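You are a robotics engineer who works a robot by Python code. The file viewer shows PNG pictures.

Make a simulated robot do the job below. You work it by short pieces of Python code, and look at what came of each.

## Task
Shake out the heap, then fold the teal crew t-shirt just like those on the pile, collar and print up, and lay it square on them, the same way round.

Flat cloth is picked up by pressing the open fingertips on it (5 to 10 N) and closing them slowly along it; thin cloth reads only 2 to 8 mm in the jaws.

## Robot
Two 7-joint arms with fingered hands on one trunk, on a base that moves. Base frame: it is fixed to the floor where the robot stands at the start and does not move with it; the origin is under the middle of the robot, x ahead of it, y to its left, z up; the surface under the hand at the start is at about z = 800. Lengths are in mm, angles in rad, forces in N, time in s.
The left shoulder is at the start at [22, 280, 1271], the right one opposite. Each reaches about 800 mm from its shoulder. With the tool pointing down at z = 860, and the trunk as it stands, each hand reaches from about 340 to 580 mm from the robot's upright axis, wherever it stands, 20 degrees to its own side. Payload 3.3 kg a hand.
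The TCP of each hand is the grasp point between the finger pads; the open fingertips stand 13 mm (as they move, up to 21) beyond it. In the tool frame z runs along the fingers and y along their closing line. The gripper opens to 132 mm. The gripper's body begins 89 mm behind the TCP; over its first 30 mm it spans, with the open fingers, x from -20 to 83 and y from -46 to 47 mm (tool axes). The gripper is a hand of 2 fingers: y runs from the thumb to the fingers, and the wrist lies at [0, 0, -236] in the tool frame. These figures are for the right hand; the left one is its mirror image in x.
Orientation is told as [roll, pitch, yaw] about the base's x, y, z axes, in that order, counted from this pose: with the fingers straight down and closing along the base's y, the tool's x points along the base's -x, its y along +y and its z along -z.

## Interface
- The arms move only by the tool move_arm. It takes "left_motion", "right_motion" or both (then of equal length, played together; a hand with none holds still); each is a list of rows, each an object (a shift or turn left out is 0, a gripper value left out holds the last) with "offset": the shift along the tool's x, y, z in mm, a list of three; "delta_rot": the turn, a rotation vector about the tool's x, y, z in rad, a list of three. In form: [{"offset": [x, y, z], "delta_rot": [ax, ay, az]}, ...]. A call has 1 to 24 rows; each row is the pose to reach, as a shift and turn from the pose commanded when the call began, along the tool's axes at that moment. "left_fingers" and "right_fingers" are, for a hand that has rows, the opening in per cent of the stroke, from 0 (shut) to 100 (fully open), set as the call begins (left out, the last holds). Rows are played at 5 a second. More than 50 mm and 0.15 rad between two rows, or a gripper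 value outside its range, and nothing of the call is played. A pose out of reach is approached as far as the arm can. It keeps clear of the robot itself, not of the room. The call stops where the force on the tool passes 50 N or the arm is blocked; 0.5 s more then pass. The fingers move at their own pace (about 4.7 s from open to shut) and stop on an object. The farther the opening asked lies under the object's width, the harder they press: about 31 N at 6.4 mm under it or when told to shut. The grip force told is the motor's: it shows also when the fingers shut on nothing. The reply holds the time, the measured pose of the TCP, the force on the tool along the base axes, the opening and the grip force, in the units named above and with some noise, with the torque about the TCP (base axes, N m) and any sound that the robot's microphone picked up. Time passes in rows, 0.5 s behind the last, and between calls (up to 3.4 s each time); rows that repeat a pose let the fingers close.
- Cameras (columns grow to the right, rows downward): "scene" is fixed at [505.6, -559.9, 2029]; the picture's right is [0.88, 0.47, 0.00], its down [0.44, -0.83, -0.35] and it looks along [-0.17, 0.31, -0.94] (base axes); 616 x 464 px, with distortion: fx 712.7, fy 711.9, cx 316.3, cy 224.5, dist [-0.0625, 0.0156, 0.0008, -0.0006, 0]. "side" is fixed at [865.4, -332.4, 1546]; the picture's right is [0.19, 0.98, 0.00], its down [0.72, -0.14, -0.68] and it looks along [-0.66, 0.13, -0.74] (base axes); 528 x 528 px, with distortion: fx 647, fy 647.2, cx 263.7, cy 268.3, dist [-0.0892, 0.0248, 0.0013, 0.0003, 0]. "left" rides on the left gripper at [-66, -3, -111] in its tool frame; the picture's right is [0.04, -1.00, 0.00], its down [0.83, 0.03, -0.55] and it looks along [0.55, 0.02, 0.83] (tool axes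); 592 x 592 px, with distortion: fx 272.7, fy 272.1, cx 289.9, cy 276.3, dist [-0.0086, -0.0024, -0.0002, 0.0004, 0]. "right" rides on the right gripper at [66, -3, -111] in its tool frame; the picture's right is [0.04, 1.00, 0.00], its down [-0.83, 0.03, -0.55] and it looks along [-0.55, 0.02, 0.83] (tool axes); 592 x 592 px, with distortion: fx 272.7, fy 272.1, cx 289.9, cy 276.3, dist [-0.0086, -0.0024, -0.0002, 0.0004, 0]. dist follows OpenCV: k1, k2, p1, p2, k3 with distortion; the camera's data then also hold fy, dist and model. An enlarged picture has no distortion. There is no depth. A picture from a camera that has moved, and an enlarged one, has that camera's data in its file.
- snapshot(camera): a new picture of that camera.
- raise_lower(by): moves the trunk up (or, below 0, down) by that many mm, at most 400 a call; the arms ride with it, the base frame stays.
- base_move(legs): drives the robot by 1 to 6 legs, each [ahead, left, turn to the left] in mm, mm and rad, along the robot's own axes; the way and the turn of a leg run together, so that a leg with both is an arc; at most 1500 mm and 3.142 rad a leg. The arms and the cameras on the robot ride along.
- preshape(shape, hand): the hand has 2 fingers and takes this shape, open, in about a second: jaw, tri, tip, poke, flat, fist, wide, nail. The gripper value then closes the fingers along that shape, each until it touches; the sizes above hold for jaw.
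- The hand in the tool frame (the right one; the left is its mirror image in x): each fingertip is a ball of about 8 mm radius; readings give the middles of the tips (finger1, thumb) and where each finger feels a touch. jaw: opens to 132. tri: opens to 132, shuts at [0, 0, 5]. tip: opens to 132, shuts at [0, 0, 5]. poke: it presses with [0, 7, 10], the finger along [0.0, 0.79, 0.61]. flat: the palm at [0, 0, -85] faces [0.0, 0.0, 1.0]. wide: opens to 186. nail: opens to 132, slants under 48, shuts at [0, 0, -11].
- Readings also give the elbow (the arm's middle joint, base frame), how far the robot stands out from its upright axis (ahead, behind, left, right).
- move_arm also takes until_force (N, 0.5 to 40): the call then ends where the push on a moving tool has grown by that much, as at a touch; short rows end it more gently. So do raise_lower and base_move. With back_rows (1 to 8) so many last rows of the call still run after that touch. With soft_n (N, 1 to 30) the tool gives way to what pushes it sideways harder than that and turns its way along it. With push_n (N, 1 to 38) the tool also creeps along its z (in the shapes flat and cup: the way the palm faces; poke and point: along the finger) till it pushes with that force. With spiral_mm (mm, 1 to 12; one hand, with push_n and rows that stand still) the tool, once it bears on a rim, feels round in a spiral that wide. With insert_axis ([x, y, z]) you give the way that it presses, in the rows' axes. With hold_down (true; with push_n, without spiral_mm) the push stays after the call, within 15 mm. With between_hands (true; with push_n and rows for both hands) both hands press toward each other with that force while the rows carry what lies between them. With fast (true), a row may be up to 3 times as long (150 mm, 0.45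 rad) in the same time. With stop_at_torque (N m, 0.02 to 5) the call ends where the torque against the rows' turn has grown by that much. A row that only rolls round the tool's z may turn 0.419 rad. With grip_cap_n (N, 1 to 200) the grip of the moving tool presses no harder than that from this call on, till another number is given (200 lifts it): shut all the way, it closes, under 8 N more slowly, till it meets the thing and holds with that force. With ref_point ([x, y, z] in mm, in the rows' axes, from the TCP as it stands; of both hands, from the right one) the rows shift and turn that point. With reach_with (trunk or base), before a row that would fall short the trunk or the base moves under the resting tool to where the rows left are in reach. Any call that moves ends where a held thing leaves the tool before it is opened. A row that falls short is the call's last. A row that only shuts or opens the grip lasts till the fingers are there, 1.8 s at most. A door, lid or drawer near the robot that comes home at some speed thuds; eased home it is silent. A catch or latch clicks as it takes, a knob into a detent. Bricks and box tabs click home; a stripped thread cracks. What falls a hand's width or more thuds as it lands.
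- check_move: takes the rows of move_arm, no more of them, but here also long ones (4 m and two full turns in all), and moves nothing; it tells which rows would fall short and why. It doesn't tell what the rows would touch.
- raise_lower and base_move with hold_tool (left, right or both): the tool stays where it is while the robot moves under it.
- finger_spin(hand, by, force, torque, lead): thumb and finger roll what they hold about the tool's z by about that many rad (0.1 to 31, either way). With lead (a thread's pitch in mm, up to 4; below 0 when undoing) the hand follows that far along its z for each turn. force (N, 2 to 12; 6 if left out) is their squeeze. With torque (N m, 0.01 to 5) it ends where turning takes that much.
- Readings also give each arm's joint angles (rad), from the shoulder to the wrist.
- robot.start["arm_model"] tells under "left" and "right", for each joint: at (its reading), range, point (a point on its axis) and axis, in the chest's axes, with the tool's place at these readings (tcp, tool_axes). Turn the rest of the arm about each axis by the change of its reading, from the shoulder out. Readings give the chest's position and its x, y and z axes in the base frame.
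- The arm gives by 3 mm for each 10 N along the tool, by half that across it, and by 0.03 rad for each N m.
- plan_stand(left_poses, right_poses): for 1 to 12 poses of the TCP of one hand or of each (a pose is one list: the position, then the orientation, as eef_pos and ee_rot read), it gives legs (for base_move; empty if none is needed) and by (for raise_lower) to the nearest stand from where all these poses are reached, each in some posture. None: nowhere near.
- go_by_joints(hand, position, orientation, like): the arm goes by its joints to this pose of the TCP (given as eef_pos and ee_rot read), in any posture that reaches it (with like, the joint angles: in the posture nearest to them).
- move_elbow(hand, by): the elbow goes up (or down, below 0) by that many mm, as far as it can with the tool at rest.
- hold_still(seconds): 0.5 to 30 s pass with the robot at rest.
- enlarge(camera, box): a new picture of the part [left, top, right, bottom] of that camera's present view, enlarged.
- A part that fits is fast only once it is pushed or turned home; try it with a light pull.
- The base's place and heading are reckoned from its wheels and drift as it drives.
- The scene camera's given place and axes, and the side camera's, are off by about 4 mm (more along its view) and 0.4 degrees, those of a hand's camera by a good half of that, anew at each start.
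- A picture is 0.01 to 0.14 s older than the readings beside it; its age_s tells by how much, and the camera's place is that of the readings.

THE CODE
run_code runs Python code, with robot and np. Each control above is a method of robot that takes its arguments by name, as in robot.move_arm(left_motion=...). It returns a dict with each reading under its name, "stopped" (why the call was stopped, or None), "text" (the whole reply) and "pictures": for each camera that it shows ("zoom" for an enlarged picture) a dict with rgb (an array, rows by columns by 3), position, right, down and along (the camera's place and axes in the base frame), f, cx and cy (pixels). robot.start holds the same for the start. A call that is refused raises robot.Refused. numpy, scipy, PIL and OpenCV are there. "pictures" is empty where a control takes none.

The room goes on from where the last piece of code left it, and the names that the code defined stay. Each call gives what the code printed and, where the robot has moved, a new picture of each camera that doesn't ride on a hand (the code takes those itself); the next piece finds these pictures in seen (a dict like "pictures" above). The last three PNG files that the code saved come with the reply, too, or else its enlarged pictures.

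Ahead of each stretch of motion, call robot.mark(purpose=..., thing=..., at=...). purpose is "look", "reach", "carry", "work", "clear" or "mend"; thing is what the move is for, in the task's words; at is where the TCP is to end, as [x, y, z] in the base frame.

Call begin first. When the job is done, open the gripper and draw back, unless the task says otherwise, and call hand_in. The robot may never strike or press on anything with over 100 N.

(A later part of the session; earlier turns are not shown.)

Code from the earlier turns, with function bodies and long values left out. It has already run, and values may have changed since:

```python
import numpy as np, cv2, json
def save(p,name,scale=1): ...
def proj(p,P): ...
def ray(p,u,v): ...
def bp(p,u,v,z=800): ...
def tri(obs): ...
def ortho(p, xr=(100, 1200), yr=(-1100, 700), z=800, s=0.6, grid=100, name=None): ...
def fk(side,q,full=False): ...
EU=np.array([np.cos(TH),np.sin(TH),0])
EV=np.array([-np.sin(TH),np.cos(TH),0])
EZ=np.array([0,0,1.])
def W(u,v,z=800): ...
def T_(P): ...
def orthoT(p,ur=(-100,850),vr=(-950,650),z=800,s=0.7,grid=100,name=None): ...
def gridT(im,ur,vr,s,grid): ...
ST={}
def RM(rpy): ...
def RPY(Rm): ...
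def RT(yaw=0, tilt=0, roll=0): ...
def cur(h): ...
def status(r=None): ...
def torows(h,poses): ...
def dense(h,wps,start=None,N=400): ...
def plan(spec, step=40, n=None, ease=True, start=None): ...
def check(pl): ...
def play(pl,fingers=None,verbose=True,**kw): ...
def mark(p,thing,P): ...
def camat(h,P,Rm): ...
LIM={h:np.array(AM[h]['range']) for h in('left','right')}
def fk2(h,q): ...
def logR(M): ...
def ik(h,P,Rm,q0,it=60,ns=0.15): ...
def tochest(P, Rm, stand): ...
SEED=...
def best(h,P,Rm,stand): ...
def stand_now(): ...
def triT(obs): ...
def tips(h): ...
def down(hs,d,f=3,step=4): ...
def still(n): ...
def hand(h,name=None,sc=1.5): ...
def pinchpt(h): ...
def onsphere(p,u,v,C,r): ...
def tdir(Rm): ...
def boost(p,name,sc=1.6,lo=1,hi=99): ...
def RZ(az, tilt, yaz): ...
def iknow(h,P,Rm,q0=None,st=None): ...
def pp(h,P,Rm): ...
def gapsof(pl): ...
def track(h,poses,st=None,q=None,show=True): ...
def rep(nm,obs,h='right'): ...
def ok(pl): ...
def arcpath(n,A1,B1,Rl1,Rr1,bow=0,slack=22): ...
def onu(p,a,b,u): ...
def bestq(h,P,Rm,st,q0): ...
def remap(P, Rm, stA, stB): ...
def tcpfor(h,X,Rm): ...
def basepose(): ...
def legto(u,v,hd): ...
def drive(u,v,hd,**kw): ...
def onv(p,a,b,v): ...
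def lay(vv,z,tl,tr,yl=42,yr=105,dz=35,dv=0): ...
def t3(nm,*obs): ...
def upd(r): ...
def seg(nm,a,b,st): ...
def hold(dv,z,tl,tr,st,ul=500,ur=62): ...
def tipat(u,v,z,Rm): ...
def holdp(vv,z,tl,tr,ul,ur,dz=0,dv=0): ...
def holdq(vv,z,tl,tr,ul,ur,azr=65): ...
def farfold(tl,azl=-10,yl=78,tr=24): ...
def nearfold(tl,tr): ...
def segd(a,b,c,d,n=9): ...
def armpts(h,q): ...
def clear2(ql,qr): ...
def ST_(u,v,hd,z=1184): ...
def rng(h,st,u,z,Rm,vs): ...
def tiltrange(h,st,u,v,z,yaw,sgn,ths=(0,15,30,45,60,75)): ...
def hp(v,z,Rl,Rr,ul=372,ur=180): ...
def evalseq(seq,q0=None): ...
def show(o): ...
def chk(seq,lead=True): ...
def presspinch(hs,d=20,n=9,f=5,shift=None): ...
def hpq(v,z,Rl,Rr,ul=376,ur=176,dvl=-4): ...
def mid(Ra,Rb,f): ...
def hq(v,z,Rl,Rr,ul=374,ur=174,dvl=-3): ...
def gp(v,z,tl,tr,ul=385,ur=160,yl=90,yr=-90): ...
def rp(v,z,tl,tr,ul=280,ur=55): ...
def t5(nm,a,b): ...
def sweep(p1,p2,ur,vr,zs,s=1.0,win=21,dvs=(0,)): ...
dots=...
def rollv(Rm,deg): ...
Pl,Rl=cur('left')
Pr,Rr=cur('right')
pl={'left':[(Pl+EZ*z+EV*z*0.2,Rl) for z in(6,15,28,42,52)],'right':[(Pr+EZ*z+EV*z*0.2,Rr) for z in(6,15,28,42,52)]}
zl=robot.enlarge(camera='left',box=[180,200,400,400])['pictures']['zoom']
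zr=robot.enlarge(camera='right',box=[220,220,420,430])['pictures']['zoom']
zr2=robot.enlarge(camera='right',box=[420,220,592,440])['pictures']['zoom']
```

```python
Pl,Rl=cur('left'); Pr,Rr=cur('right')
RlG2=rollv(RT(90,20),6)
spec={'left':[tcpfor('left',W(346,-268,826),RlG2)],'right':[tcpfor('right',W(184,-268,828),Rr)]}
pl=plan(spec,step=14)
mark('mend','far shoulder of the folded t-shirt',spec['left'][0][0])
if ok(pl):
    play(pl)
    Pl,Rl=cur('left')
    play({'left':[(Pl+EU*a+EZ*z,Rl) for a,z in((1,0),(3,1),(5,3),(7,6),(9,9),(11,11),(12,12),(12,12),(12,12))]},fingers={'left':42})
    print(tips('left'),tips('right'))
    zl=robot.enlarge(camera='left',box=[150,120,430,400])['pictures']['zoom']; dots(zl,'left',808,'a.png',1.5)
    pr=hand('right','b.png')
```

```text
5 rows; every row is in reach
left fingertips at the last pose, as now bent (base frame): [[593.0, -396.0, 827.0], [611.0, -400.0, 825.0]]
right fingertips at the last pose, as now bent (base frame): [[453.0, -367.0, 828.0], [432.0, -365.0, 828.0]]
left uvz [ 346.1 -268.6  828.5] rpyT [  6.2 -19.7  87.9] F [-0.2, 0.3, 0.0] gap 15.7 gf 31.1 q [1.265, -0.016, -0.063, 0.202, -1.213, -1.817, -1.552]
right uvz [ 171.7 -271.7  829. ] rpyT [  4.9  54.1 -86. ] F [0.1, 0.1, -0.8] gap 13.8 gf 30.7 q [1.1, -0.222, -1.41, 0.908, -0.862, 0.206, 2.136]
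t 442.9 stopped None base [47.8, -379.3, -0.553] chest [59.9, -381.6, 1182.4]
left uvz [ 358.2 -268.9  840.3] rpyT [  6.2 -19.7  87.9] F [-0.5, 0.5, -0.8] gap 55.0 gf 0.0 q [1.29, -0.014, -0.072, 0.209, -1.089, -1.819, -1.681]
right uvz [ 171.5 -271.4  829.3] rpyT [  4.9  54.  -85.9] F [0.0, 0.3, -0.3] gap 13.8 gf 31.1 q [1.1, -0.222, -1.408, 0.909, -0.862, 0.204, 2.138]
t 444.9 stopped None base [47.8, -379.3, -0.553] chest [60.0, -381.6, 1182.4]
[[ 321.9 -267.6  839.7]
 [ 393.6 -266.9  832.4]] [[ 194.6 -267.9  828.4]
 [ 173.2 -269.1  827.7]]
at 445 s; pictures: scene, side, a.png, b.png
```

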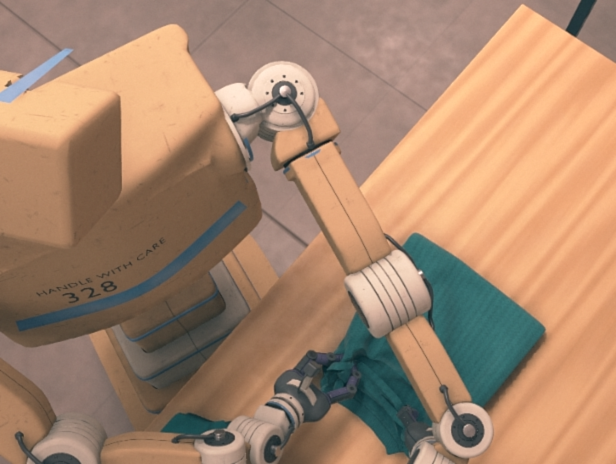

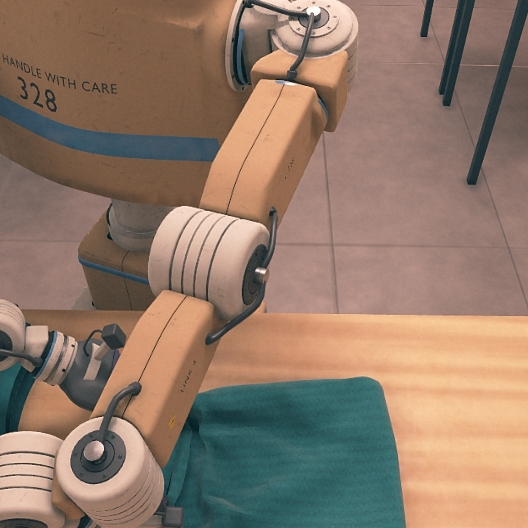

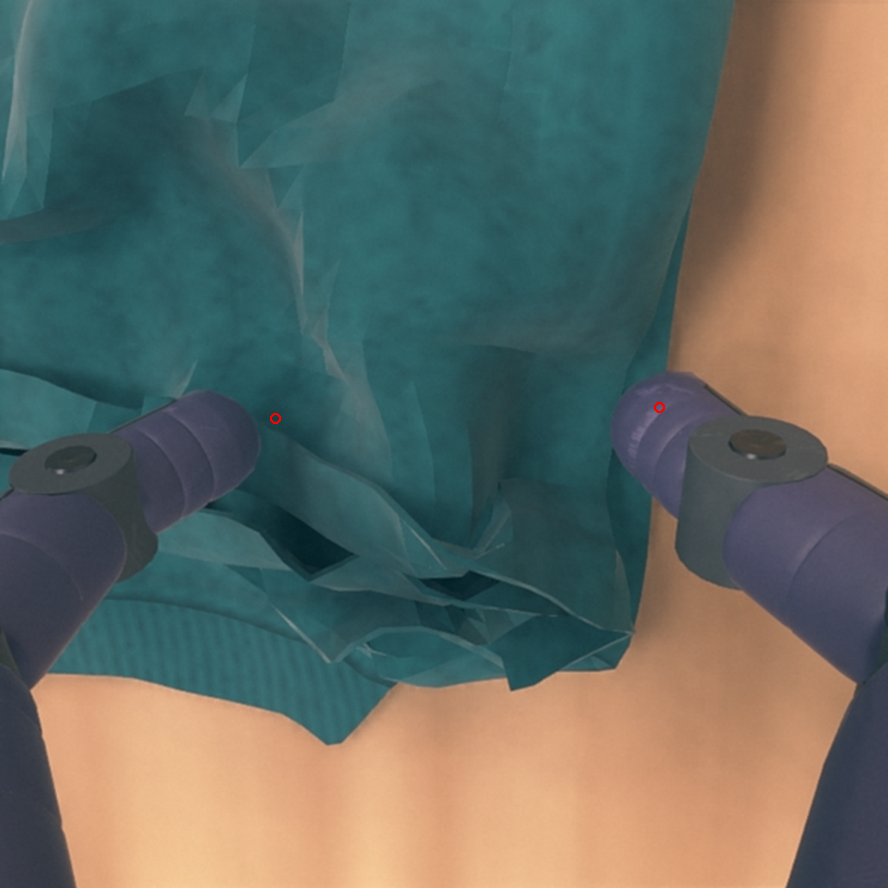

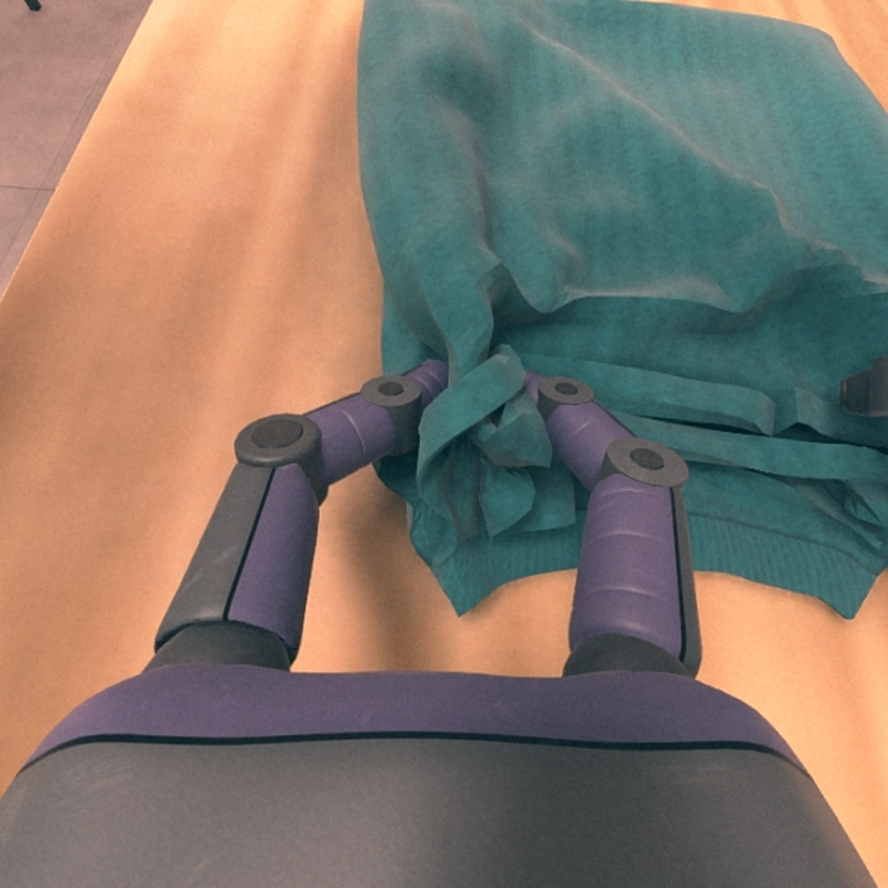

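```python
g=tipat(358,-269,828,RlG2)
play({'left':[tipat(358,-269,z,RlG2) for z in(834,831,828)]},fingers={'left':36},verbose=False)
print(tips('left'))
P,Rm=cur('left'); sh=(390-tips('left')[1][0])*EU
play({'left':[(P+sh-EZ*d,Rm) for d in(3,6,8,10,12,14,16,18)]},until_force=2.5)
r=upd(robot.move_arm(left_motion=still(4),push_n=5.5)); status(); print(tips('left'))
zl=robot.enlarge(camera='left',box=[150,120,430,400])['pictures']['zoom']; save(zl,'a.png',1.4)
P,Rm=cur('left')
rows=[(P-EU*min(13,2.4*(i+1)),Rm) for i in range(10)]
play({'left':rows},fingers={'left':0},push_n=5.5); print(tips('left'))
zl=robot.enlarge(camera='left',box=[150,120,430,400])['pictures']['zoom']; save(zl,'b.png',1.4)
pr=hand('right','c.png')
```

```text
[[ 327.5 -268.3  830.8]
 [ 390.3 -269.   823.5]]
STOP stopped in row 8 (left hand): the force on the tool changed by as much as was asked; the commanded pose now lies on the row's line, as far along as the tool got
left uvz [ 358.7 -270.9  819.6] rpyT [  6.7 -20.   87.7] F [-0.3, 0.0, 1.6] gap 46.7 gf 0.0 q [1.239, -0.021, -0.14, 0.248, -0.923, -1.768, -1.822]
right uvz [ 171.5 -271.3  829.3] rpyT [  4.9  54.1 -85.9] F [-0.3, 0.0, -0.5] gap 13.8 gf 31.4 q [1.1, -0.222, -1.408, 0.909, -0.862, 0.206, 2.138]
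t 448.0 stopped stopped in row 8 (left hand): the force on the tool changed by as much as was asked; the commanded pose now lies on the row's line, as far along as the tool got base [47.8, -379.3, -0.553] chest [59.7, -381.7, 1182.4]
left uvz [ 358.1 -270.5  818.9] rpyT [  6.5 -20.   87.7] F [0.2, -1.3, 4.5] gap 48.3 gf 0.1 q [1.236, -0.019, -0.138, 0.251, -0.946, -1.768, -1.801]
right uvz [ 171.3 -271.6  829.4] rpyT [  5.   54.1 -85.9] F [-0.2, 0.2, -0.4] gap 13.8 gf 30.7 q [1.1, -0.222, -1.408, 0.908, -0.862, 0.206, 2.138]
t 449.3 stopped None base [47.8, -379.3, -0.553] chest [59.5, -381.8, 1182.4]
[[ 325.9 -268.9  817.1]
 [ 390.1 -268.7  811.3]]
left uvz [ 344.3 -269.9  819.1] rpyT [  6.9 -20.1  87.6] F [-0.8, 0.5, 3.7] gap 13.4 gf 30.9 q [1.239, -0.021, -0.089, 0.225, -1.133, -1.801, -1.621]
right uvz [ 171.3 -271.6  829.4] rpyT [  5.   54.1 -85.9] F [-0.1, 0.0, -0.3] gap 13.8 gf 31.2 q [1.1, -0.222, -1.41, 0.906, -0.862, 0.208, 2.138]
t 451.8 stopped None base [47.8, -379.3, -0.553] chest [59.2, -381.5, 1182.4]
[[ 330.4 -268.   817.6]
 [ 352.2 -268.9  815.5]]
at 452 s; pictures: scene, side, a.png, b.png, c.png
```

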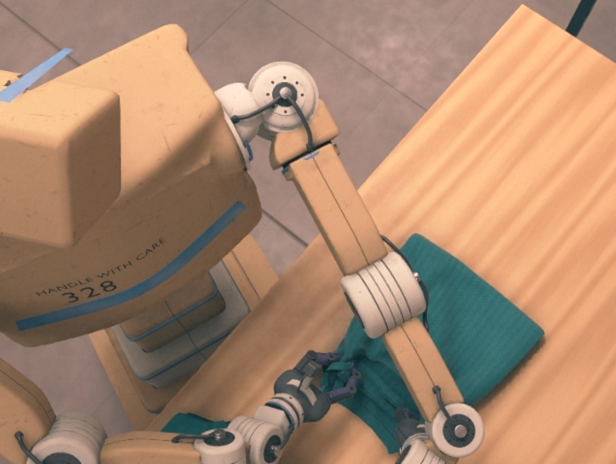

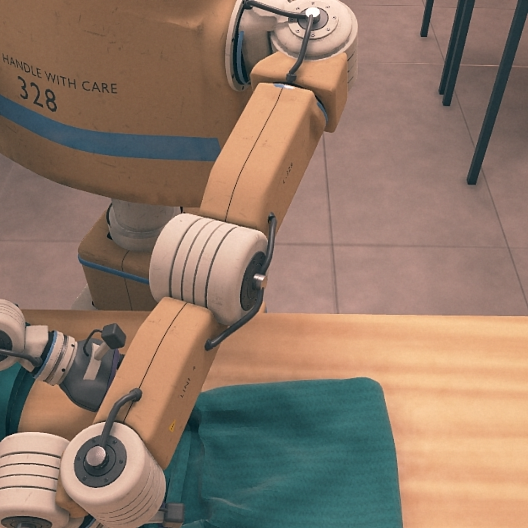

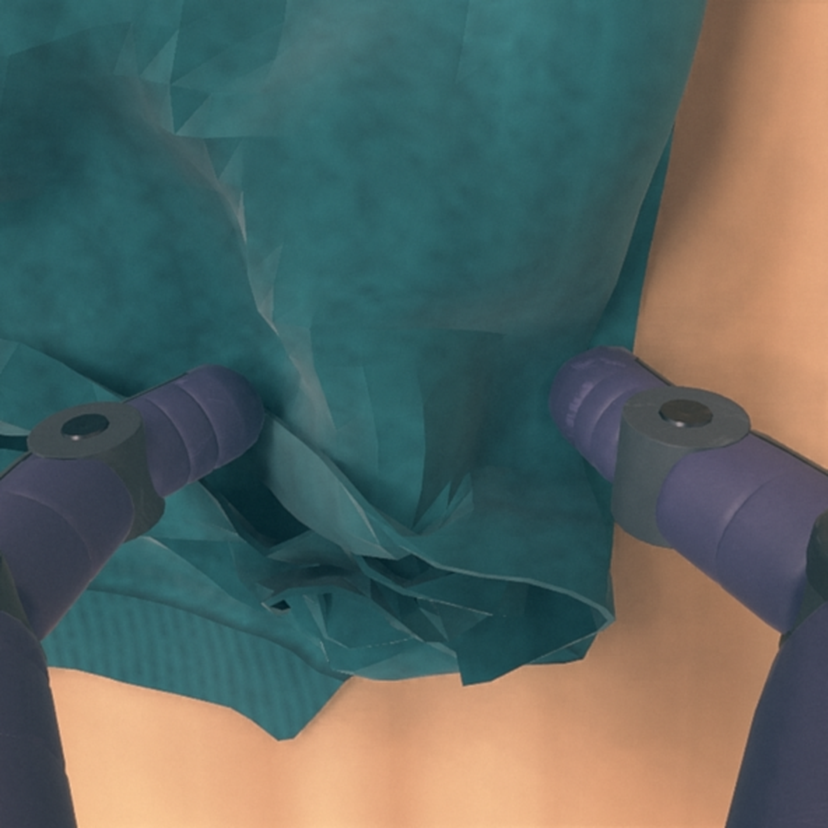

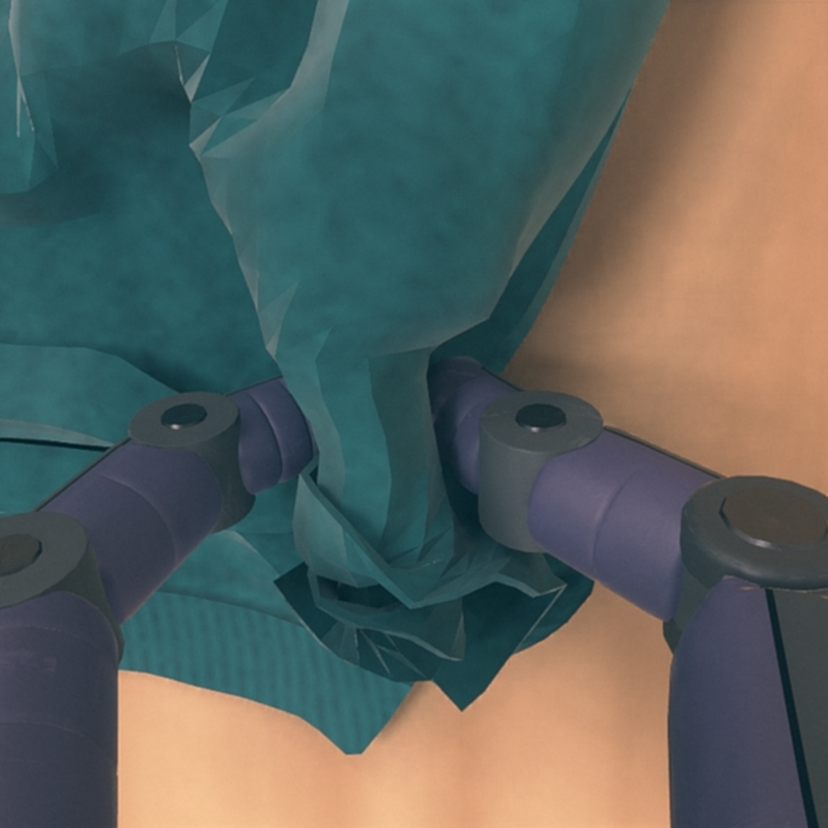

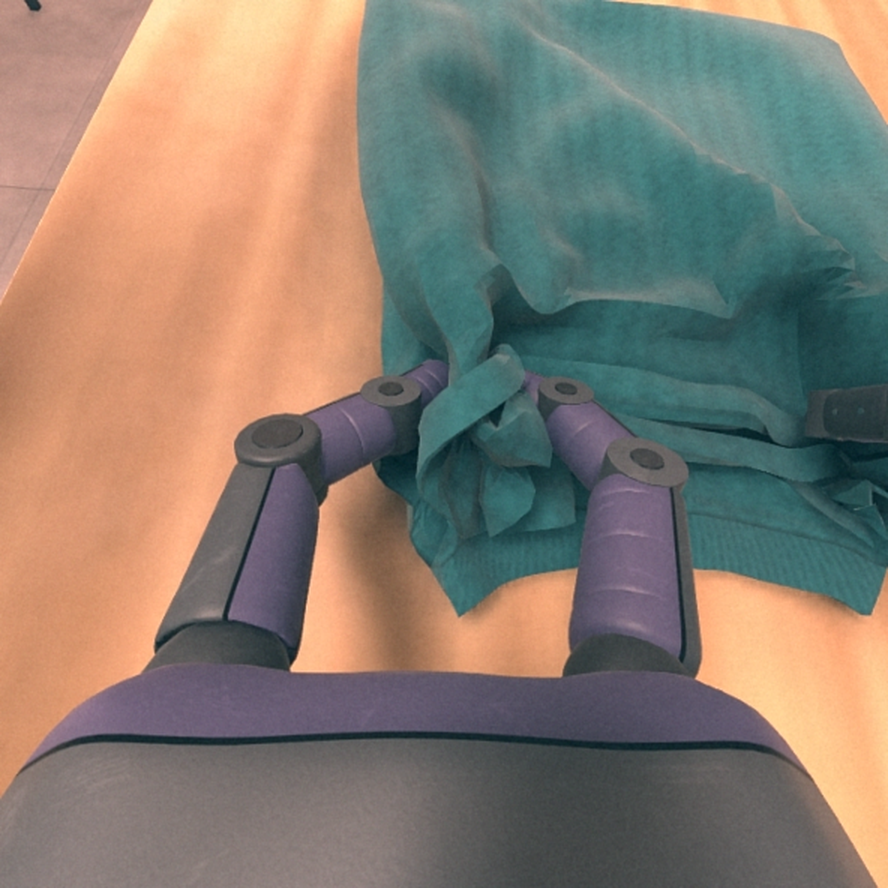

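```python
import inspect
status()
```

```text
left uvz [ 344.3 -269.9  819.1] rpyT [  6.9 -20.1  87.6] F [-0.8, 0.5, 3.7] gap 13.4 gf 30.9 q [1.239, -0.021, -0.089, 0.225, -1.133, -1.801, -1.621]
right uvz [ 171.3 -271.6  829.4] rpyT [  5.   54.1 -85.9] F [-0.1, 0.0, -0.3] gap 13.8 gf 31.2 q [1.1, -0.222, -1.41, 0.906, -0.862, 0.208, 2.138]
t 451.8 stopped None base [47.8, -379.3, -0.553] chest [59.2, -381.5, 1182.4]
at 452 s; pictures: none, as the robot has not moved
```

```python
pL=hand('left','l.png'); pr=hand('right','r.png')
ps=robot.snapshot(camera='side')['pictures']['side']; save(ps,'s.png',1.5)
print(tips('left'),tips('right'),T_(pinchpt('left')),T_(pinchpt('right')))
```

```text
[[ 330.4 -268.   817.6]
 [ 352.2 -268.9  815.5]] [[ 194.5 -268.1  828.6]
 [ 173.  -269.2  827.8]] [ 341.27005322 -268.44354049  816.54619484] [ 183.72692353 -268.65862141  828.17545477]
at 452 s; pictures: l.png, r.png, s.png
```

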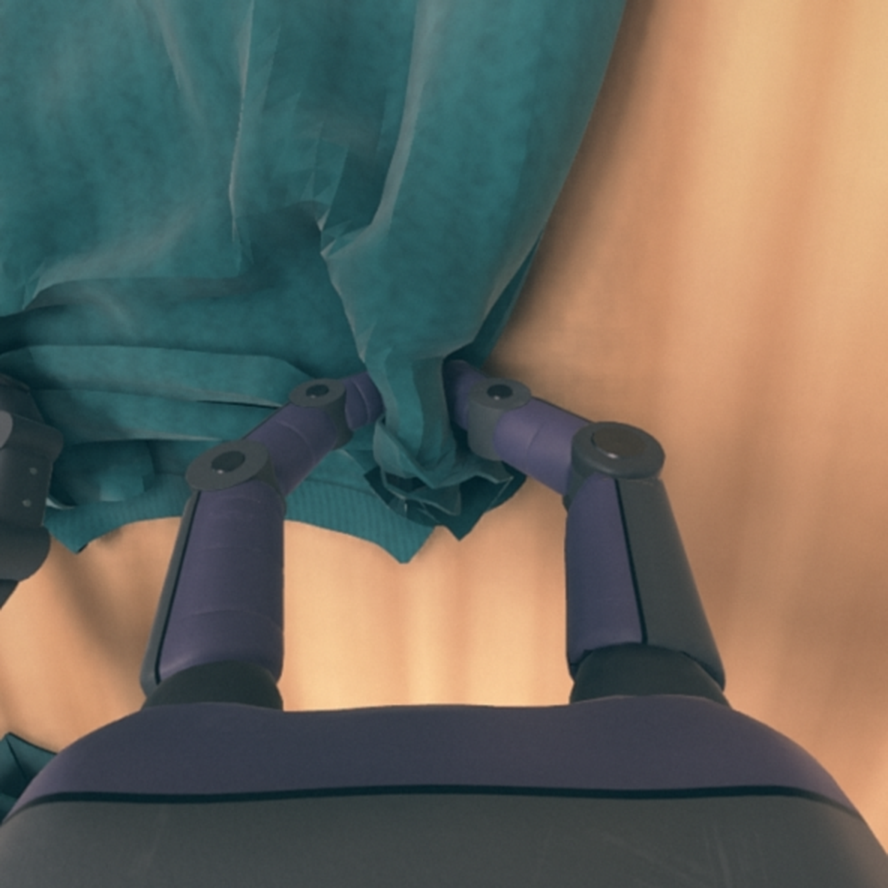

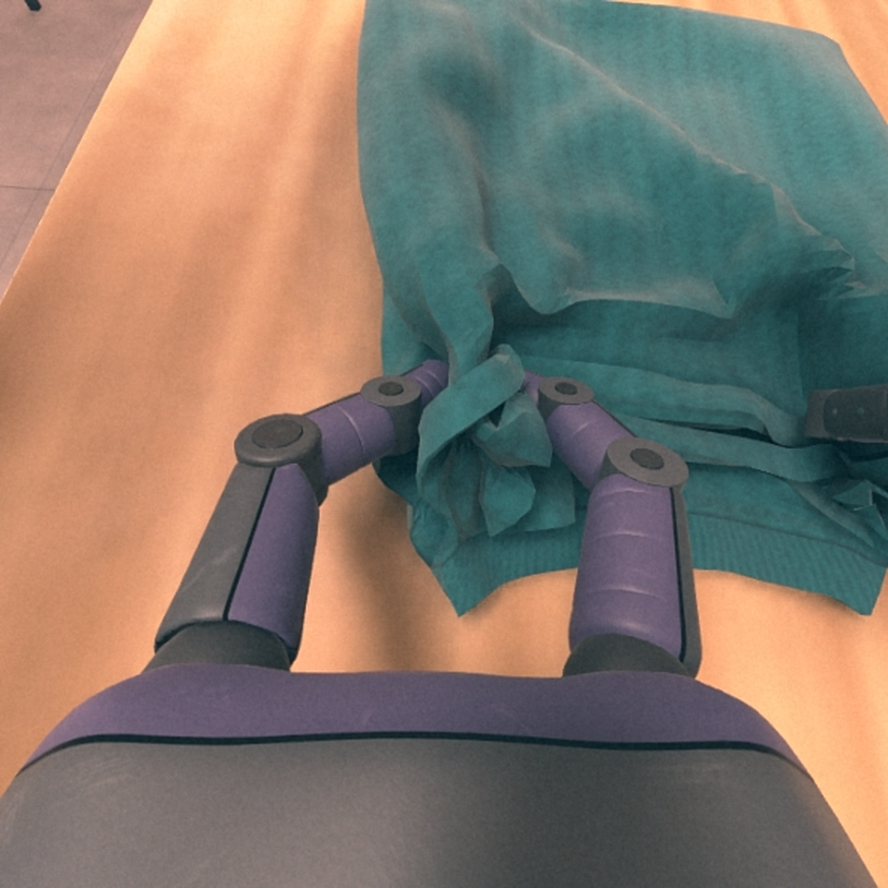

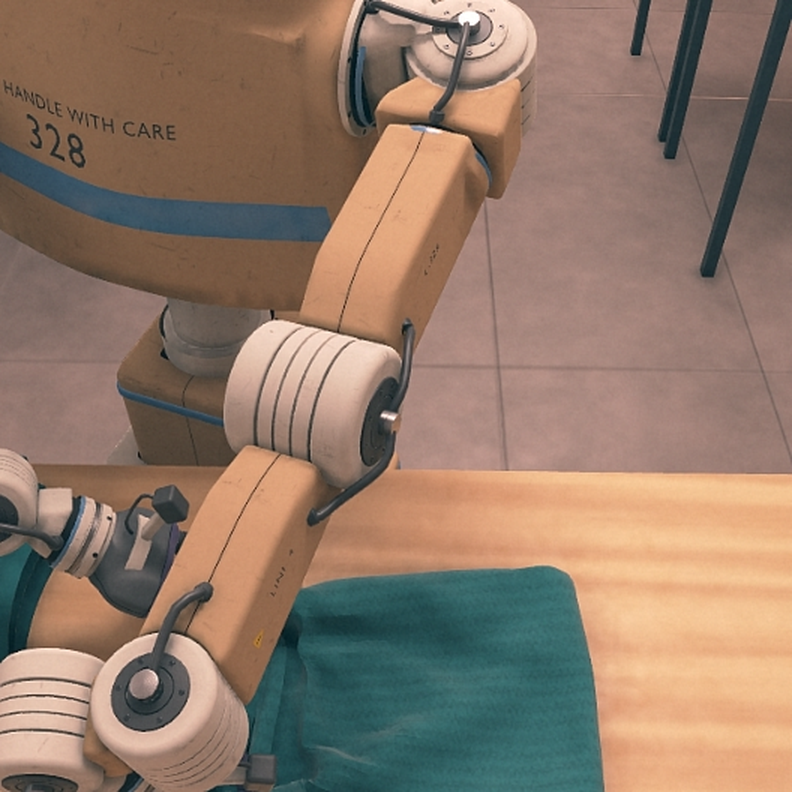

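```python
Rl0=cur('left')[1]; Rr0=cur('right')[1]
Rl=RT(90,10); Rr=RT(-90,-44)
g=hq(-262,878,Rl,Rr,ul=347,ur=180,dvl=0)
pl=plan({h:[g[h]] for h in g},step=15)
if ok(pl):
    mark('carry','folded teal t-shirt',g['left'][0])
    play(pl)
    pL=hand('left','l.png'); pr=hand('right','r.png')
```

```text
6 rows; left hand would fall short: row 3, 4, 5, 6 (row 3: joint 4, 5 at its end (1 is at the shoulder); short by 4.0 mm and 0.017 rad; another posture of the arm reaches the last pose; with reach_with the robot looks for a place from which the rows are in reach)
left fingertips at the last pose, as now bent (base frame): [[593.0, -390.0, 876.0], [615.0, -394.0, 877.0]]
right fingertips at the last pose, as now bent (base frame): [[451.0, -360.0, 877.0], [430.0, -357.0, 879.0]]
at 452 s; pictures: scene, side
```

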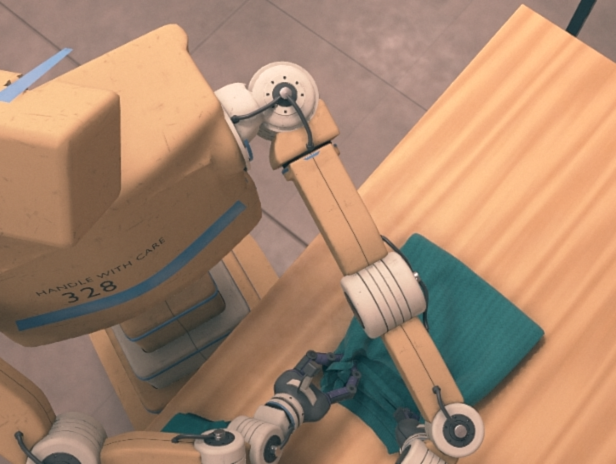

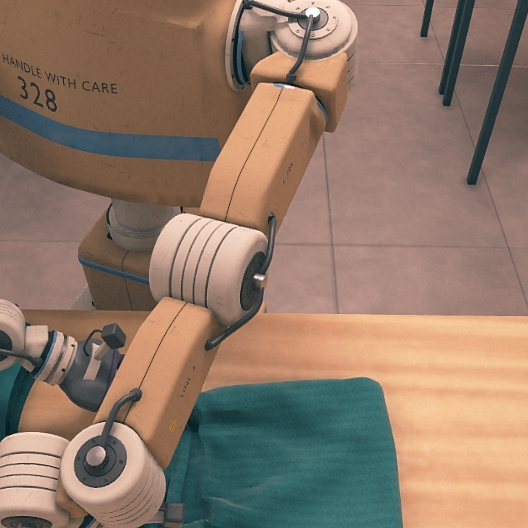

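```python
for h in ['left','right']:
    m=robot.start['arm_model'][h]
    print(h,[j['range'] for j in m['joints']] if 'joints' in m else m.keys())
print(stand_now(),basepose())
print(SEED)
```

```text
left dict_keys(['at', 'range', 'point', 'axis', 'slides', 'tcp', 'tool_axes'])
right dict_keys(['at', 'range', 'point', 'axis', 'slides', 'tcp', 'tool_axes'])
(np.float64(-188.51911182001854), np.float64(-361.6628867446968), np.float64(-20.024566070734526), np.float64(1182.4)) [-200.12849103 -361.81226689  -20.02456607]
{'left': [[0.8, 0.9, -0.8, 1.3, -0.9, 0, 0], [1.5, 0.5, -1.5, 1.3, -1.2, 0, 0], [0.3, 0.3, 0, 1.5, 0, -1.2, 0]], 'right': [[0.8, 0.9, -0.8, 1.3, -0.9, 0, 0], [1.5, 0.5, -1.5, 1.3, -1.2, 0, 0], [0.3, 0.3, 0, 1.5, 0, -1.2, 0]]}
at 452 s; pictures: none, as the robot has not moved
```

```python
print(LIM['left'].round(2).tolist()); print(LIM['right'].round(2).tolist())
q0={h:np.array(ST[h+'_joint angles']) for h in ['left','right']}
def GP(v,z,tl,tr,ul,ur): return hq(v,z,RT(90,tl),RT(-90,-tr),ul=ul,ur=ur,dvl=0)
# tl,tr: >0 fingers point +v
for nm,seq in {
 'A':[(ST_(-200,-362,-20,1182+55),GP(-268,875,20,54,345,181)),
      (ST_(-200,-362,-20,1330),GP(-268,970,5,39,345,178)),
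      (ST_(-200,-400,-20,1420),GP(-300,1060,-15,19,320,153)),
      (ST_(-200,-450,-20,1470),GP(-450,1150,-35,0,290,123)),
      (ST_(-220,-500,-25,1470),GP(-650,1160,-55,-15,260,93)),
      (ST_(-230,-500,-25,1470),GP(-780,1160,-65,-25,243,76)),
      (ST_(-230,-450,-25,1380),GP(-760,1080,-65,-25,243,76)),
      (ST_(-230,-350,-25,1280),GP(-650,960,-65,-25,243,76)),
      (ST_(-230,-280,-25,1200),GP(-540,868,-65,-25,243,76))]}.items():
    o,q=evalseq(seq,q0); print(nm,show(o))
```

```text
[[-1.15, 2.97], [-0.4, 2.57], [-2.57, 2.57], [0.03, 2.51], [-1.47, 1.47], [-2.01, 2.01], [-3.0, 3.0]]
[[-1.15, 2.97], [-0.4, 2.57], [-2.57, 2.57], [0.03, 2.51], [-1.47, 1.47], [-2.01, 2.01], [-3.0, 3.0]]
A [0.06|0.15|88] [0.30|0.02|90] [0.49|E78|137] [0.69|E43|110] [0.92|E14|99] [0.67|0.13|94] [0.56|0.17|94] [0.58|0.15|94] [0.72|0.08|94]
at 452 s; pictures: none, as the robot has not moved
```

```python
import time
t0=time.time()
for (bu,hd) in [(-200,-20),(-240,-20),(-240,0)]:
  for zr in [-350,-280]:
    print('base u',bu,'hd',hd,'zrel',zr)
    for dv,ur in [(90,178),(0,178),(-80,170),(-160,140),(-240,100)]:
        st=ST_(bu,0,hd,1400); row=[]
        for tr in [50,30,10,-10,-25]:
            g=GP(dv,1400+zr,tr-35,tr,ur+167,ur)
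            a=best('right',*g['right'],st); b=best('left',*g['left'],st)
            row.append('%s/%s'%(('E%d'%b[1] if b[1]>2 else '%.2f'%b[2]),('E%d'%a[1] if a[1]>2 else '%.2f'%a[2])))
        print('  dv',dv,'ur',ur,row)
print(time.time()-t0)
```

```text
base u -200 hd -20 zrel -350
  dv 90 ur 178 ['0.18/0.16', '0.39/E59', '0.57/E128', '0.78/E190', '0.99/E228']
  dv 0 ur 178 ['0.22/0.43', '0.39/0.23', '0.60/E74', '0.81/E109', '1.01/E145']
  dv -80 ur 170 ['E35/0.64', '0.21/0.48', '0.61/0.18', '0.83/E38', '1.00/E69']
  dv -160 ur 140 ['E125/0.68', 'E3/0.53', '0.39/0.29', '0.72/0.12', '0.82/E70']
  dv -240 ur 100 ['E195/0.66', 'E84/0.55', '0.06/0.34', '0.48/0.08', '0.61/0.00']
base u -200 hd -20 zrel -280
  dv 90 ur 178 ['0.13/0.21', '0.35/E11', '0.51/E151', '0.70/E196', '0.89/E258']
  dv 0 ur 178 ['0.15/0.48', '0.37/0.26', '0.55/E50', '0.75/E114', '0.93/E183']
  dv -80 ur 170 ['E21/0.55', '0.20/0.36', '0.57/0.20', '0.77/E42', '0.95/E115']
  dv -160 ur 140 ['E109/0.61', '0.01/0.39', '0.43/0.20', '0.77/0.11', '0.90/E55']
  dv -240 ur 100 ['E191/0.63', 'E77/0.50', '0.12/0.24', '0.53/0.04', '0.68/0.00']
base u -240 hd -20 zrel -350
  dv 90 ur 178 ['0.24/0.00', '0.37/E114', '0.57/E185', '0.78/E215', '0.90/E252']
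  dv 0 ur 178 ['E14/0.28', '0.36/0.07', '0.60/E116', '0.82/E136', '0.89/E164']
  dv -80 ur 170 ['E66/0.49', 'E3/0.34', '0.49/0.03', '0.81/E60', '0.83/E89']
  dv -160 ur 140 ['E128/0.68', 'E34/0.54', '0.24/0.37', '0.61/0.01', '0.72/E28']
  dv -240 ur 100 ['E205/0.67', 'E95/0.55', 'E12/0.41', '0.37/0.23', '0.52/0.06']
base u -240 hd -20 zrel -280
  dv 90 ur 178 ['0.12/0.08', '0.32/E46', '0.51/E217', '0.70/E215', '0.88/E272']
  dv 0 ur 178 ['E2/0.35', '0.29/0.12', '0.55/E69', '0.75/E134', '0.92/E192']
  dv -80 ur 170 ['E56/0.57', '0.18/0.38', '0.51/0.06', '0.78/E66', '0.95/E126']
  dv -160 ur 140 ['E121/0.64', 'E24/0.49', '0.30/0.33', '0.69/0.03', '0.82/E56']
  dv -240 ur 100 ['E200/0.64', 'E89/0.52', '0.00/0.36', '0.46/0.19', '0.62/0.08']
base u -240 hd 0 zrel -350
  dv 90 ur 178 ['E106/0.58', 'E39/0.35', 'E29/E11', 'E29/E105', 'E47/E153']
  dv 0 ur 178 ['E157/0.59', 'E75/0.31', 'E52/0.15', 'E43/E14', 'E54/E65']
  dv -80 ur 170 ['E222/0.63', 'E142/0.34', 'E93/0.11', 'E62/0.05', 'E64/E31']
  dv -160 ur 140 ['E278/0.68', 'E190/0.41', 'E159/0.10', 'E73/E9', 'E68/E15']
  dv -240 ur 100 ['E327/0.67', 'E367/0.52', 'E235/0.17', 'E209/E24', 'E118/E53']
base u -240 hd 0 zrel -280
  dv 90 ur 178 ['E107/0.40', 'E28/0.19', 'E9/E12', 'E10/E104', 'E21/E181']
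  dv 0 ur 178 ['E147/0.40', 'E66/0.16', 'E39/0.05', 'E22/E24', 'E26/E100']
  dv -80 ur 170 ['E213/0.45', 'E134/0.19', 'E102/0.02', 'E42/0.01', 'E38/E55']
  dv -160 ur 140 ['E279/0.54', 'E184/0.25', 'E91/0.00', 'E55/E173', 'E39/E28']
  dv -240 ur 100 ['E378/0.58', 'E301/0.41', 'E215/0.07', 'E194/E34', 'E96/E64']
24.393612146377563
at 452 s; pictures: none, as the robot has not moved
```

```python
mark('carry','folded teal t-shirt',cur('left')[0]+EZ*60)
r=upd(robot.raise_lower(by=60)); status()
pL=hand('left','l.png'); pr=hand('right','r.png')
```

```text
left uvz [ 345.2 -269.7  876.7] rpyT [  6.8 -20.   87.6] F [-0.5, 0.4, -0.7] gap 13.1 gf 31.1 q [1.304, -0.028, -0.241, 0.077, -1.059, -1.632, -1.677]
right uvz [ 171.4 -271.4  888.5] rpyT [  4.9  54.  -86. ] F [0.2, 0.1, -1.1] gap 13.8 gf 31.3 q [1.089, -0.229, -1.412, 0.885, -0.862, 0.218, 2.129]
t 453.3 stopped None base [47.8, -379.3, -0.553] chest [57.8, -380.1, 1242.6]
at 454 s; pictures: scene, side, l.png, r.png
```

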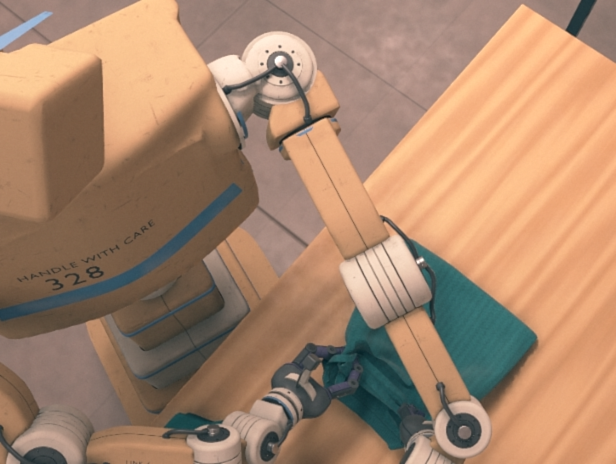

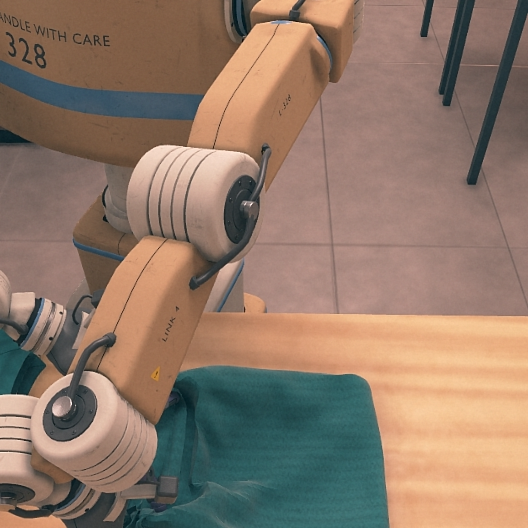

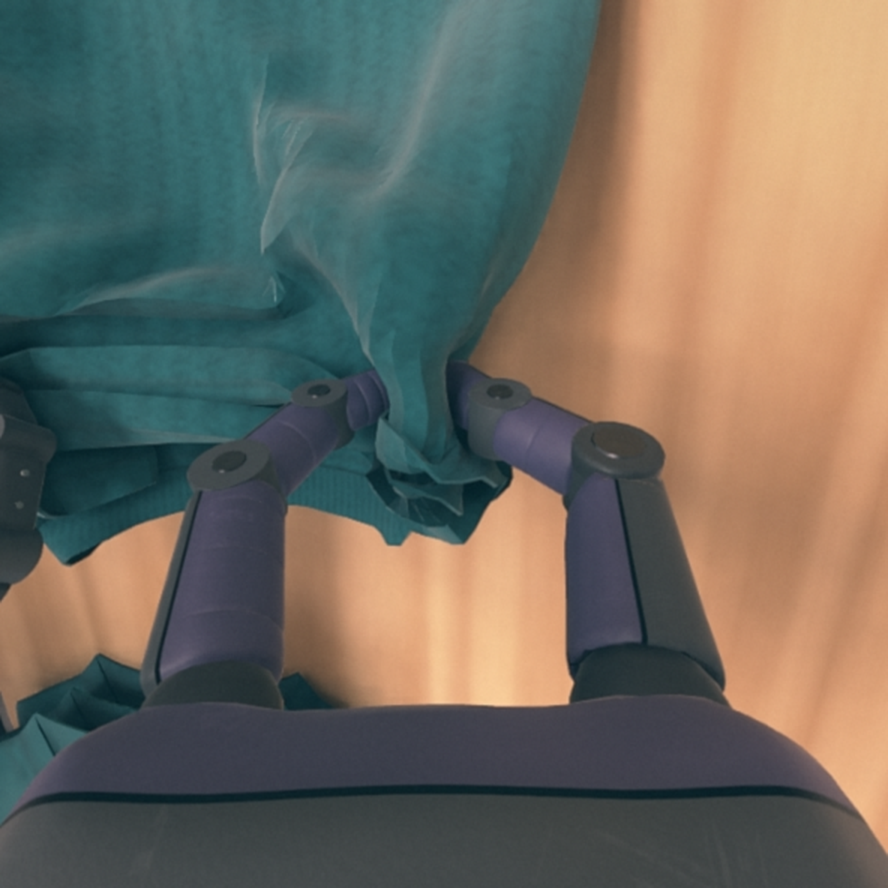

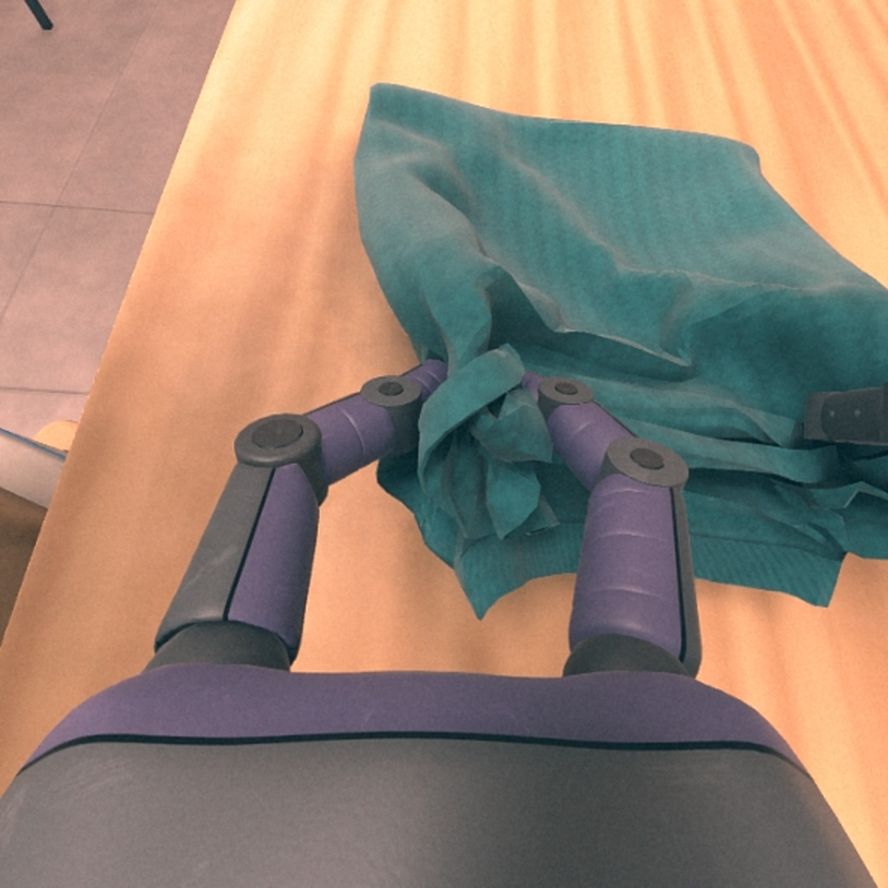

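```python
t5('far neck',(395,545),(827,606)); t5('near neck',(70,564),(480,618))
print(T_(pinchpt('left')),T_(pinchpt('right')))
q0={h:np.array(ST[h+'_joint angles']) for h in ['left','right']}
seq=[(ST_(-200,-362,-20,1242),GP(-280,900,8,45,338,171)),
     (ST_(-200,-362,-20,1242),GP(-330,950,-5,38,325,158)),
     (ST_(-200,-362,-20,1470),GP(-330,1178,-5,38,325,158)),
     (ST_(-200,-362,-20,1470),GP(-440,1170,-25,15,310,143)),
     (ST_(-200,-362,-20,1470),GP(-530,1170,-45,-5,290,123)),
     (ST_(-230,-400,-20,1470),GP(-650,1170,-60,-20,260,93)),
     (ST_(-240,-500,-20,1470),GP(-780,1160,-70,-28,243,76))]
o,q=evalseq(seq,q0); print(show(o))
```

```text
far neck [ 323. -335.  854.] [2.1 2.1]
near neck [ 188. -338.  873.] [1.9 1.9]
[ 342.15416084 -268.26580749  874.14066001] [ 183.78736308 -268.45984089  887.26398151]
[0.26|0.17|92] [0.38|0.31|95] [0.38|0.31|95] [0.59|0.18|94] [0.76|0.07|94] [0.59|0.08|94] [0.50|0.05|95]
at 454 s; pictures: none, as the robot has not moved
```

```python
res=[]
for hd in [-10,-20,-30,-40]:
  for bu in [-220,-280,-340]:
    for dv in [-250,-330,-410]:
      for cz in [1200]:
        st=ST_(bu,-540-dv,hd,cz); row=[]
        for tr in [-30,-45,-60]:
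            g=GP(-540,868,-72,tr,241,74)
            a=best('right',*g['right'],st)
            row.append('E%d'%a[1] if a[1]>2 else '%.2f'%a[2])
        b=best('left',*g['left'],st)
        print(hd,bu,dv,cz,row,'L','E%d'%b[1] if b[1]>2 else '%.2f'%b[2])
```

```text
-10 -220 -250 1200 ['E56', 'E64', 'E130'] L 0.27
-10 -220 -330 1200 ['E37', 'E57', 'E79'] L E118
-10 -220 -410 1200 ['0.00', 'E38', 'E73'] L E203
-10 -280 -250 1200 ['0.00', 'E33', 'E77'] L E35
-10 -280 -330 1200 ['0.06', '0.00', 'E63'] L E91
-10 -280 -410 1200 ['0.13', '0.01', 'E48'] L E190
-10 -340 -250 1200 ['0.05', 'E18', 'E26'] L E87
-10 -340 -330 1200 ['0.10', '0.00', 'E9'] L E131
-10 -340 -410 1200 ['0.12', '0.00', 'E46'] L E210
-20 -220 -250 1200 ['E9', 'E69', 'E155'] L 0.62
-20 -220 -330 1200 ['0.02', 'E9', 'E89'] L 0.22
-20 -220 -410 1200 ['0.15', '0.02', 'E50'] L E69
-20 -280 -250 1200 ['E2', 'E80', 'E76'] L 0.46
-20 -280 -330 1200 ['0.11', 'E17', 'E37'] L E37
-20 -280 -410 1200 ['0.14', '0.00', 'E58'] L E94
-20 -340 -250 1200 ['E13', 'E34', 'E31'] L E38
-20 -340 -330 1200 ['0.04', 'E10', '0.00'] L E82
-20 -340 -410 1200 ['0.09', '0.02', '0.02'] L E134
-30 -220 -250 1200 ['E40', 'E105', 'E161'] L 0.90
-30 -220 -330 1200 ['0.11', 'E41', 'E77'] L 0.61
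-30 -220 -410 1200 ['0.16', '0.00', 'E60'] L E8
-30 -280 -250 1200 ['E34', 'E125', 'E60'] L 0.84
-30 -280 -330 1200 ['0.00', 'E26', 'E24'] L 0.48
-30 -280 -410 1200 ['0.11', '0.00', 'E4'] L E46
-30 -340 -250 1200 ['E22', 'E47', 'E78'] L 0.54
-30 -340 -330 1200 ['0.10', '0.00', 'E28'] L E34
-30 -340 -410 1200 ['0.23', '0.19', '0.00'] L E85
-40 -220 -250 1200 ['E51', 'E78', 'E85'] L 0.91
-40 -220 -330 1200 ['E15', 'E43', 'E32'] L 0.90
-40 -220 -410 1200 ['0.11', 'E5', 'E10'] L 0.59
-40 -280 -250 1200 ['E27', 'E48', 'E82'] L 1.13
-40 -280 -330 1200 ['0.07', '0.01', 'E24'] L 0.86
-40 -280 -410 1200 ['0.18', '0.17', '0.07'] L 0.34
-40 -340 -250 1200 ['E83', 'E101', 'E130'] L 1.04
-40 -340 -330 1200 ['E44', 'E58', 'E83'] L 0.60
-40 -340 -410 1200 ['E25', 'E33', 'E51'] L E36
at 454 s; pictures: none, as the robot has not moved
```

```python
for hd in [-38,-45,-52]:
  for bu in [-240,-280]:
    for dv in [-400,-440,-480]:
        cz=1200
        st=ST_(bu,-540-dv,hd,cz); row=[]
        for tr in [-35,-50,-65]:
            g=GP(-540,868,-72,tr,241,74)
            a=best('right',*g['right'],st)
            row.append('E%d'%a[1] if a[1]>2 else '%.2f'%a[2])
        b=best('left',*g['left'],st)
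        print(hd,bu,dv,cz,row,'L','E%d'%b[1] if b[1]>2 else '%.2f'%b[2], a[0].round(2), int(clear2(b[0],a[0])))
print({k:v for k,v in ST.items() if 'stand' in k or 'out' in k})
```

```text
-38 -240 -400 1200 ['0.01', 'E4', 'E6'] L 0.54 [ 0.94 -0.18 -1.56  1.03  0.   -2.01  0.47] 62
-38 -240 -440 1200 ['0.08', '0.05', '0.03'] L E7 [ 0.96 -0.08 -1.54  1.1   0.   -1.98  0.45] 51
-38 -240 -480 1200 ['0.13', '0.12', '0.11'] L E40 [ 0.98 -0.01 -1.53  1.1   0.04 -1.9   0.39] 53
-38 -280 -400 1200 ['0.13', '0.13', '0.06'] L 0.21 [ 0.97 -0.34 -1.53  0.71 -0.01 -1.85  0.45] 39
-38 -280 -440 1200 ['0.20', '0.19', '0.14'] L E31 [ 0.99 -0.26 -1.51  0.74  0.   -1.8   0.41] 46
-38 -280 -480 1200 ['0.29', '0.28', '0.21'] L E61 [ 1.01 -0.19 -1.49  0.73  0.02 -1.73  0.37] 46
-45 -240 -400 1200 ['0.11', '0.11', '0.07'] L 0.79 [ 0.95 -0.33 -1.59  0.86 -0.02 -1.89  0.45] 72
-45 -240 -440 1200 ['0.18', '0.17', '0.14'] L 0.61 [ 0.98 -0.26 -1.58  0.88  0.   -1.83  0.41] 69
-45 -240 -480 1200 ['0.26', '0.26', '0.20'] L E6 [ 1.   -0.2  -1.56  0.85  0.03 -1.75  0.36] 55
-45 -280 -400 1200 ['0.04', 'E4', 'E28'] L 0.75 [ 0.98 -0.4  -1.55  0.72 -0.11 -1.77  0.5 ] 89
-45 -280 -440 1200 ['0.08', '0.03', 'E17'] L 0.39 [ 0.99 -0.4  -1.58  0.6   0.13 -1.67  0.27] 66
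-45 -280 -480 1200 ['0.10', '0.06', 'E13'] L E28 [ 1.01 -0.4  -1.54  0.46  0.17 -1.55  0.21] 48
-52 -240 -400 1200 ['0.03', '0.00', 'E23'] L 0.99 [ 0.96 -0.4  -1.62  0.85 -0.09 -1.8   0.47] 94
-52 -240 -440 1200 ['0.07', '0.04', 'E12'] L 0.85 [ 0.99 -0.4  -1.59  0.72 -0.14 -1.7   0.49] 85
-52 -240 -480 1200 ['0.08', '0.07', 'E6'] L 0.67 [ 1.01 -0.4  -1.59  0.59  0.   -1.57  0.34] 76
-52 -280 -400 1200 ['E35', 'E44', 'E64'] L 0.98 [ 0.99 -0.4  -1.6   0.84 -0.09 -1.73  0.45] 123
-52 -280 -440 1200 ['E31', 'E35', 'E53'] L 0.82 [ 1.   -0.4  -1.61  0.72  0.09 -1.64  0.28] 115
-52 -280 -480 1200 ['E35', 'E33', 'E47'] L 0.45 [ 1.05 -0.4  -1.57  0.6  -0.1  -1.54  0.42] 98
{'stands out': [580.0, 300.0, 340.0, 340.0], "right joints allow a turn about the tool's z of": [0.524, -3.316], "left joints allow a turn about the tool's z of": [1.222, -4.887], 'right hand out of reach, approached as far as the arm can': 'row 5 (row 5: joint 4 at its end (1 is at the shoulder); short by 4.0 mm and 0.017 rad)'}
at 454 s; pictures: none, as the robot has not moved
```

```python
for hd,bu,bv in [(-35,-240,-390),(-40,-240,-370),(-35,-260,-400),(-30,-240,-420)]:
  for cz in [1300,1380]:
    st=ST_(bu,bv,hd,cz)
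    seq=[(st,GP(-810,1150,-65,-20,241,74)),(st,GP(-790,1090,-65,-20,241,74)),(st,GP(-720,1010,-65,-20,241,74)),(st,GP(-660,950,-65,-20,241,74)),(st,GP(-620,915,-65,-15,241,74))]
    o,q=evalseq(seq); print(hd,bu,bv,cz,show(o))
print()
for cz in [1200,1300,1380]:
    for bv in [-150,-120]:
        st=ST_(-240,bv,-45,cz)
        seq=[(st,GP(-620,915,-65,-15,241,74)),(st,GP(-580,905,-80,-40,241,74)),(st,GP(-545,890,-85,-60,241,74)),(st,GP(-470,900,-80,-55,241,74))]
        o,q=evalseq(seq); print(cz,bv,show(o))
```

```text
-35 -240 -390 1300 [0.52|0.22|96] [0.59|0.24|96] [0.80|0.13|96] [0.94|0.00|96] [1.01|0.00|100]
-35 -240 -390 1380 [0.48|0.23|96] [0.51|0.23|96] [0.69|0.12|96] [0.78|0.15|96] [0.82|0.13|100]
-40 -240 -370 1300 [0.61|0.13|96] [0.68|0.16|96] [0.88|0.06|96] [1.01|E6|93] [1.08|0.06|100]
-40 -240 -370 1380 [0.57|0.19|96] [0.60|0.18|96] [0.76|0.08|96] [0.85|0.14|96] [0.89|0.07|100]
-35 -260 -400 1300 [0.55|0.17|96] [0.62|0.18|96] [0.83|0.05|96] [0.96|E13|90] [1.03|0.06|100]
-35 -260 -400 1380 [0.50|0.21|96] [0.53|0.19|96] [0.70|0.04|96] [0.79|0.12|96] [0.83|0.05|100]
-30 -240 -420 1300 [0.48|0.23|96] [0.55|0.25|96] [0.76|0.17|96] [0.90|0.00|96] [0.97|0.00|100]
-30 -240 -420 1380 [0.44|0.24|96] [0.47|0.23|96] [0.65|0.16|96] [0.74|0.08|96] [0.78|0.16|100]

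1200 -150 [0.54|0.11|100] [0.70|0.07|94] [0.76|0.04|86] [1.05|E28|79]
1200 -120 [0.17|0.18|99] [0.55|0.12|94] [0.64|0.09|86] [0.98|E9|78]
1300 -150 [E19|0.21|94] [E19|0.20|85] [E19|E10|52] [0.86|E23|100]
1300 -120 [E44|0.21|91] [E40|0.23|78] [E38|E4|55] [0.55|E9|83]
1380 -150 [E66|E3|84] [E76|E2|65] [E80|E52|86] [E14|E55|85]
1380 -120 [E88|E18|86] [E97|E5|62] [E99|E48|82] [E30|E44|81]
at 454 s; pictures: none, as the robot has not moved
```

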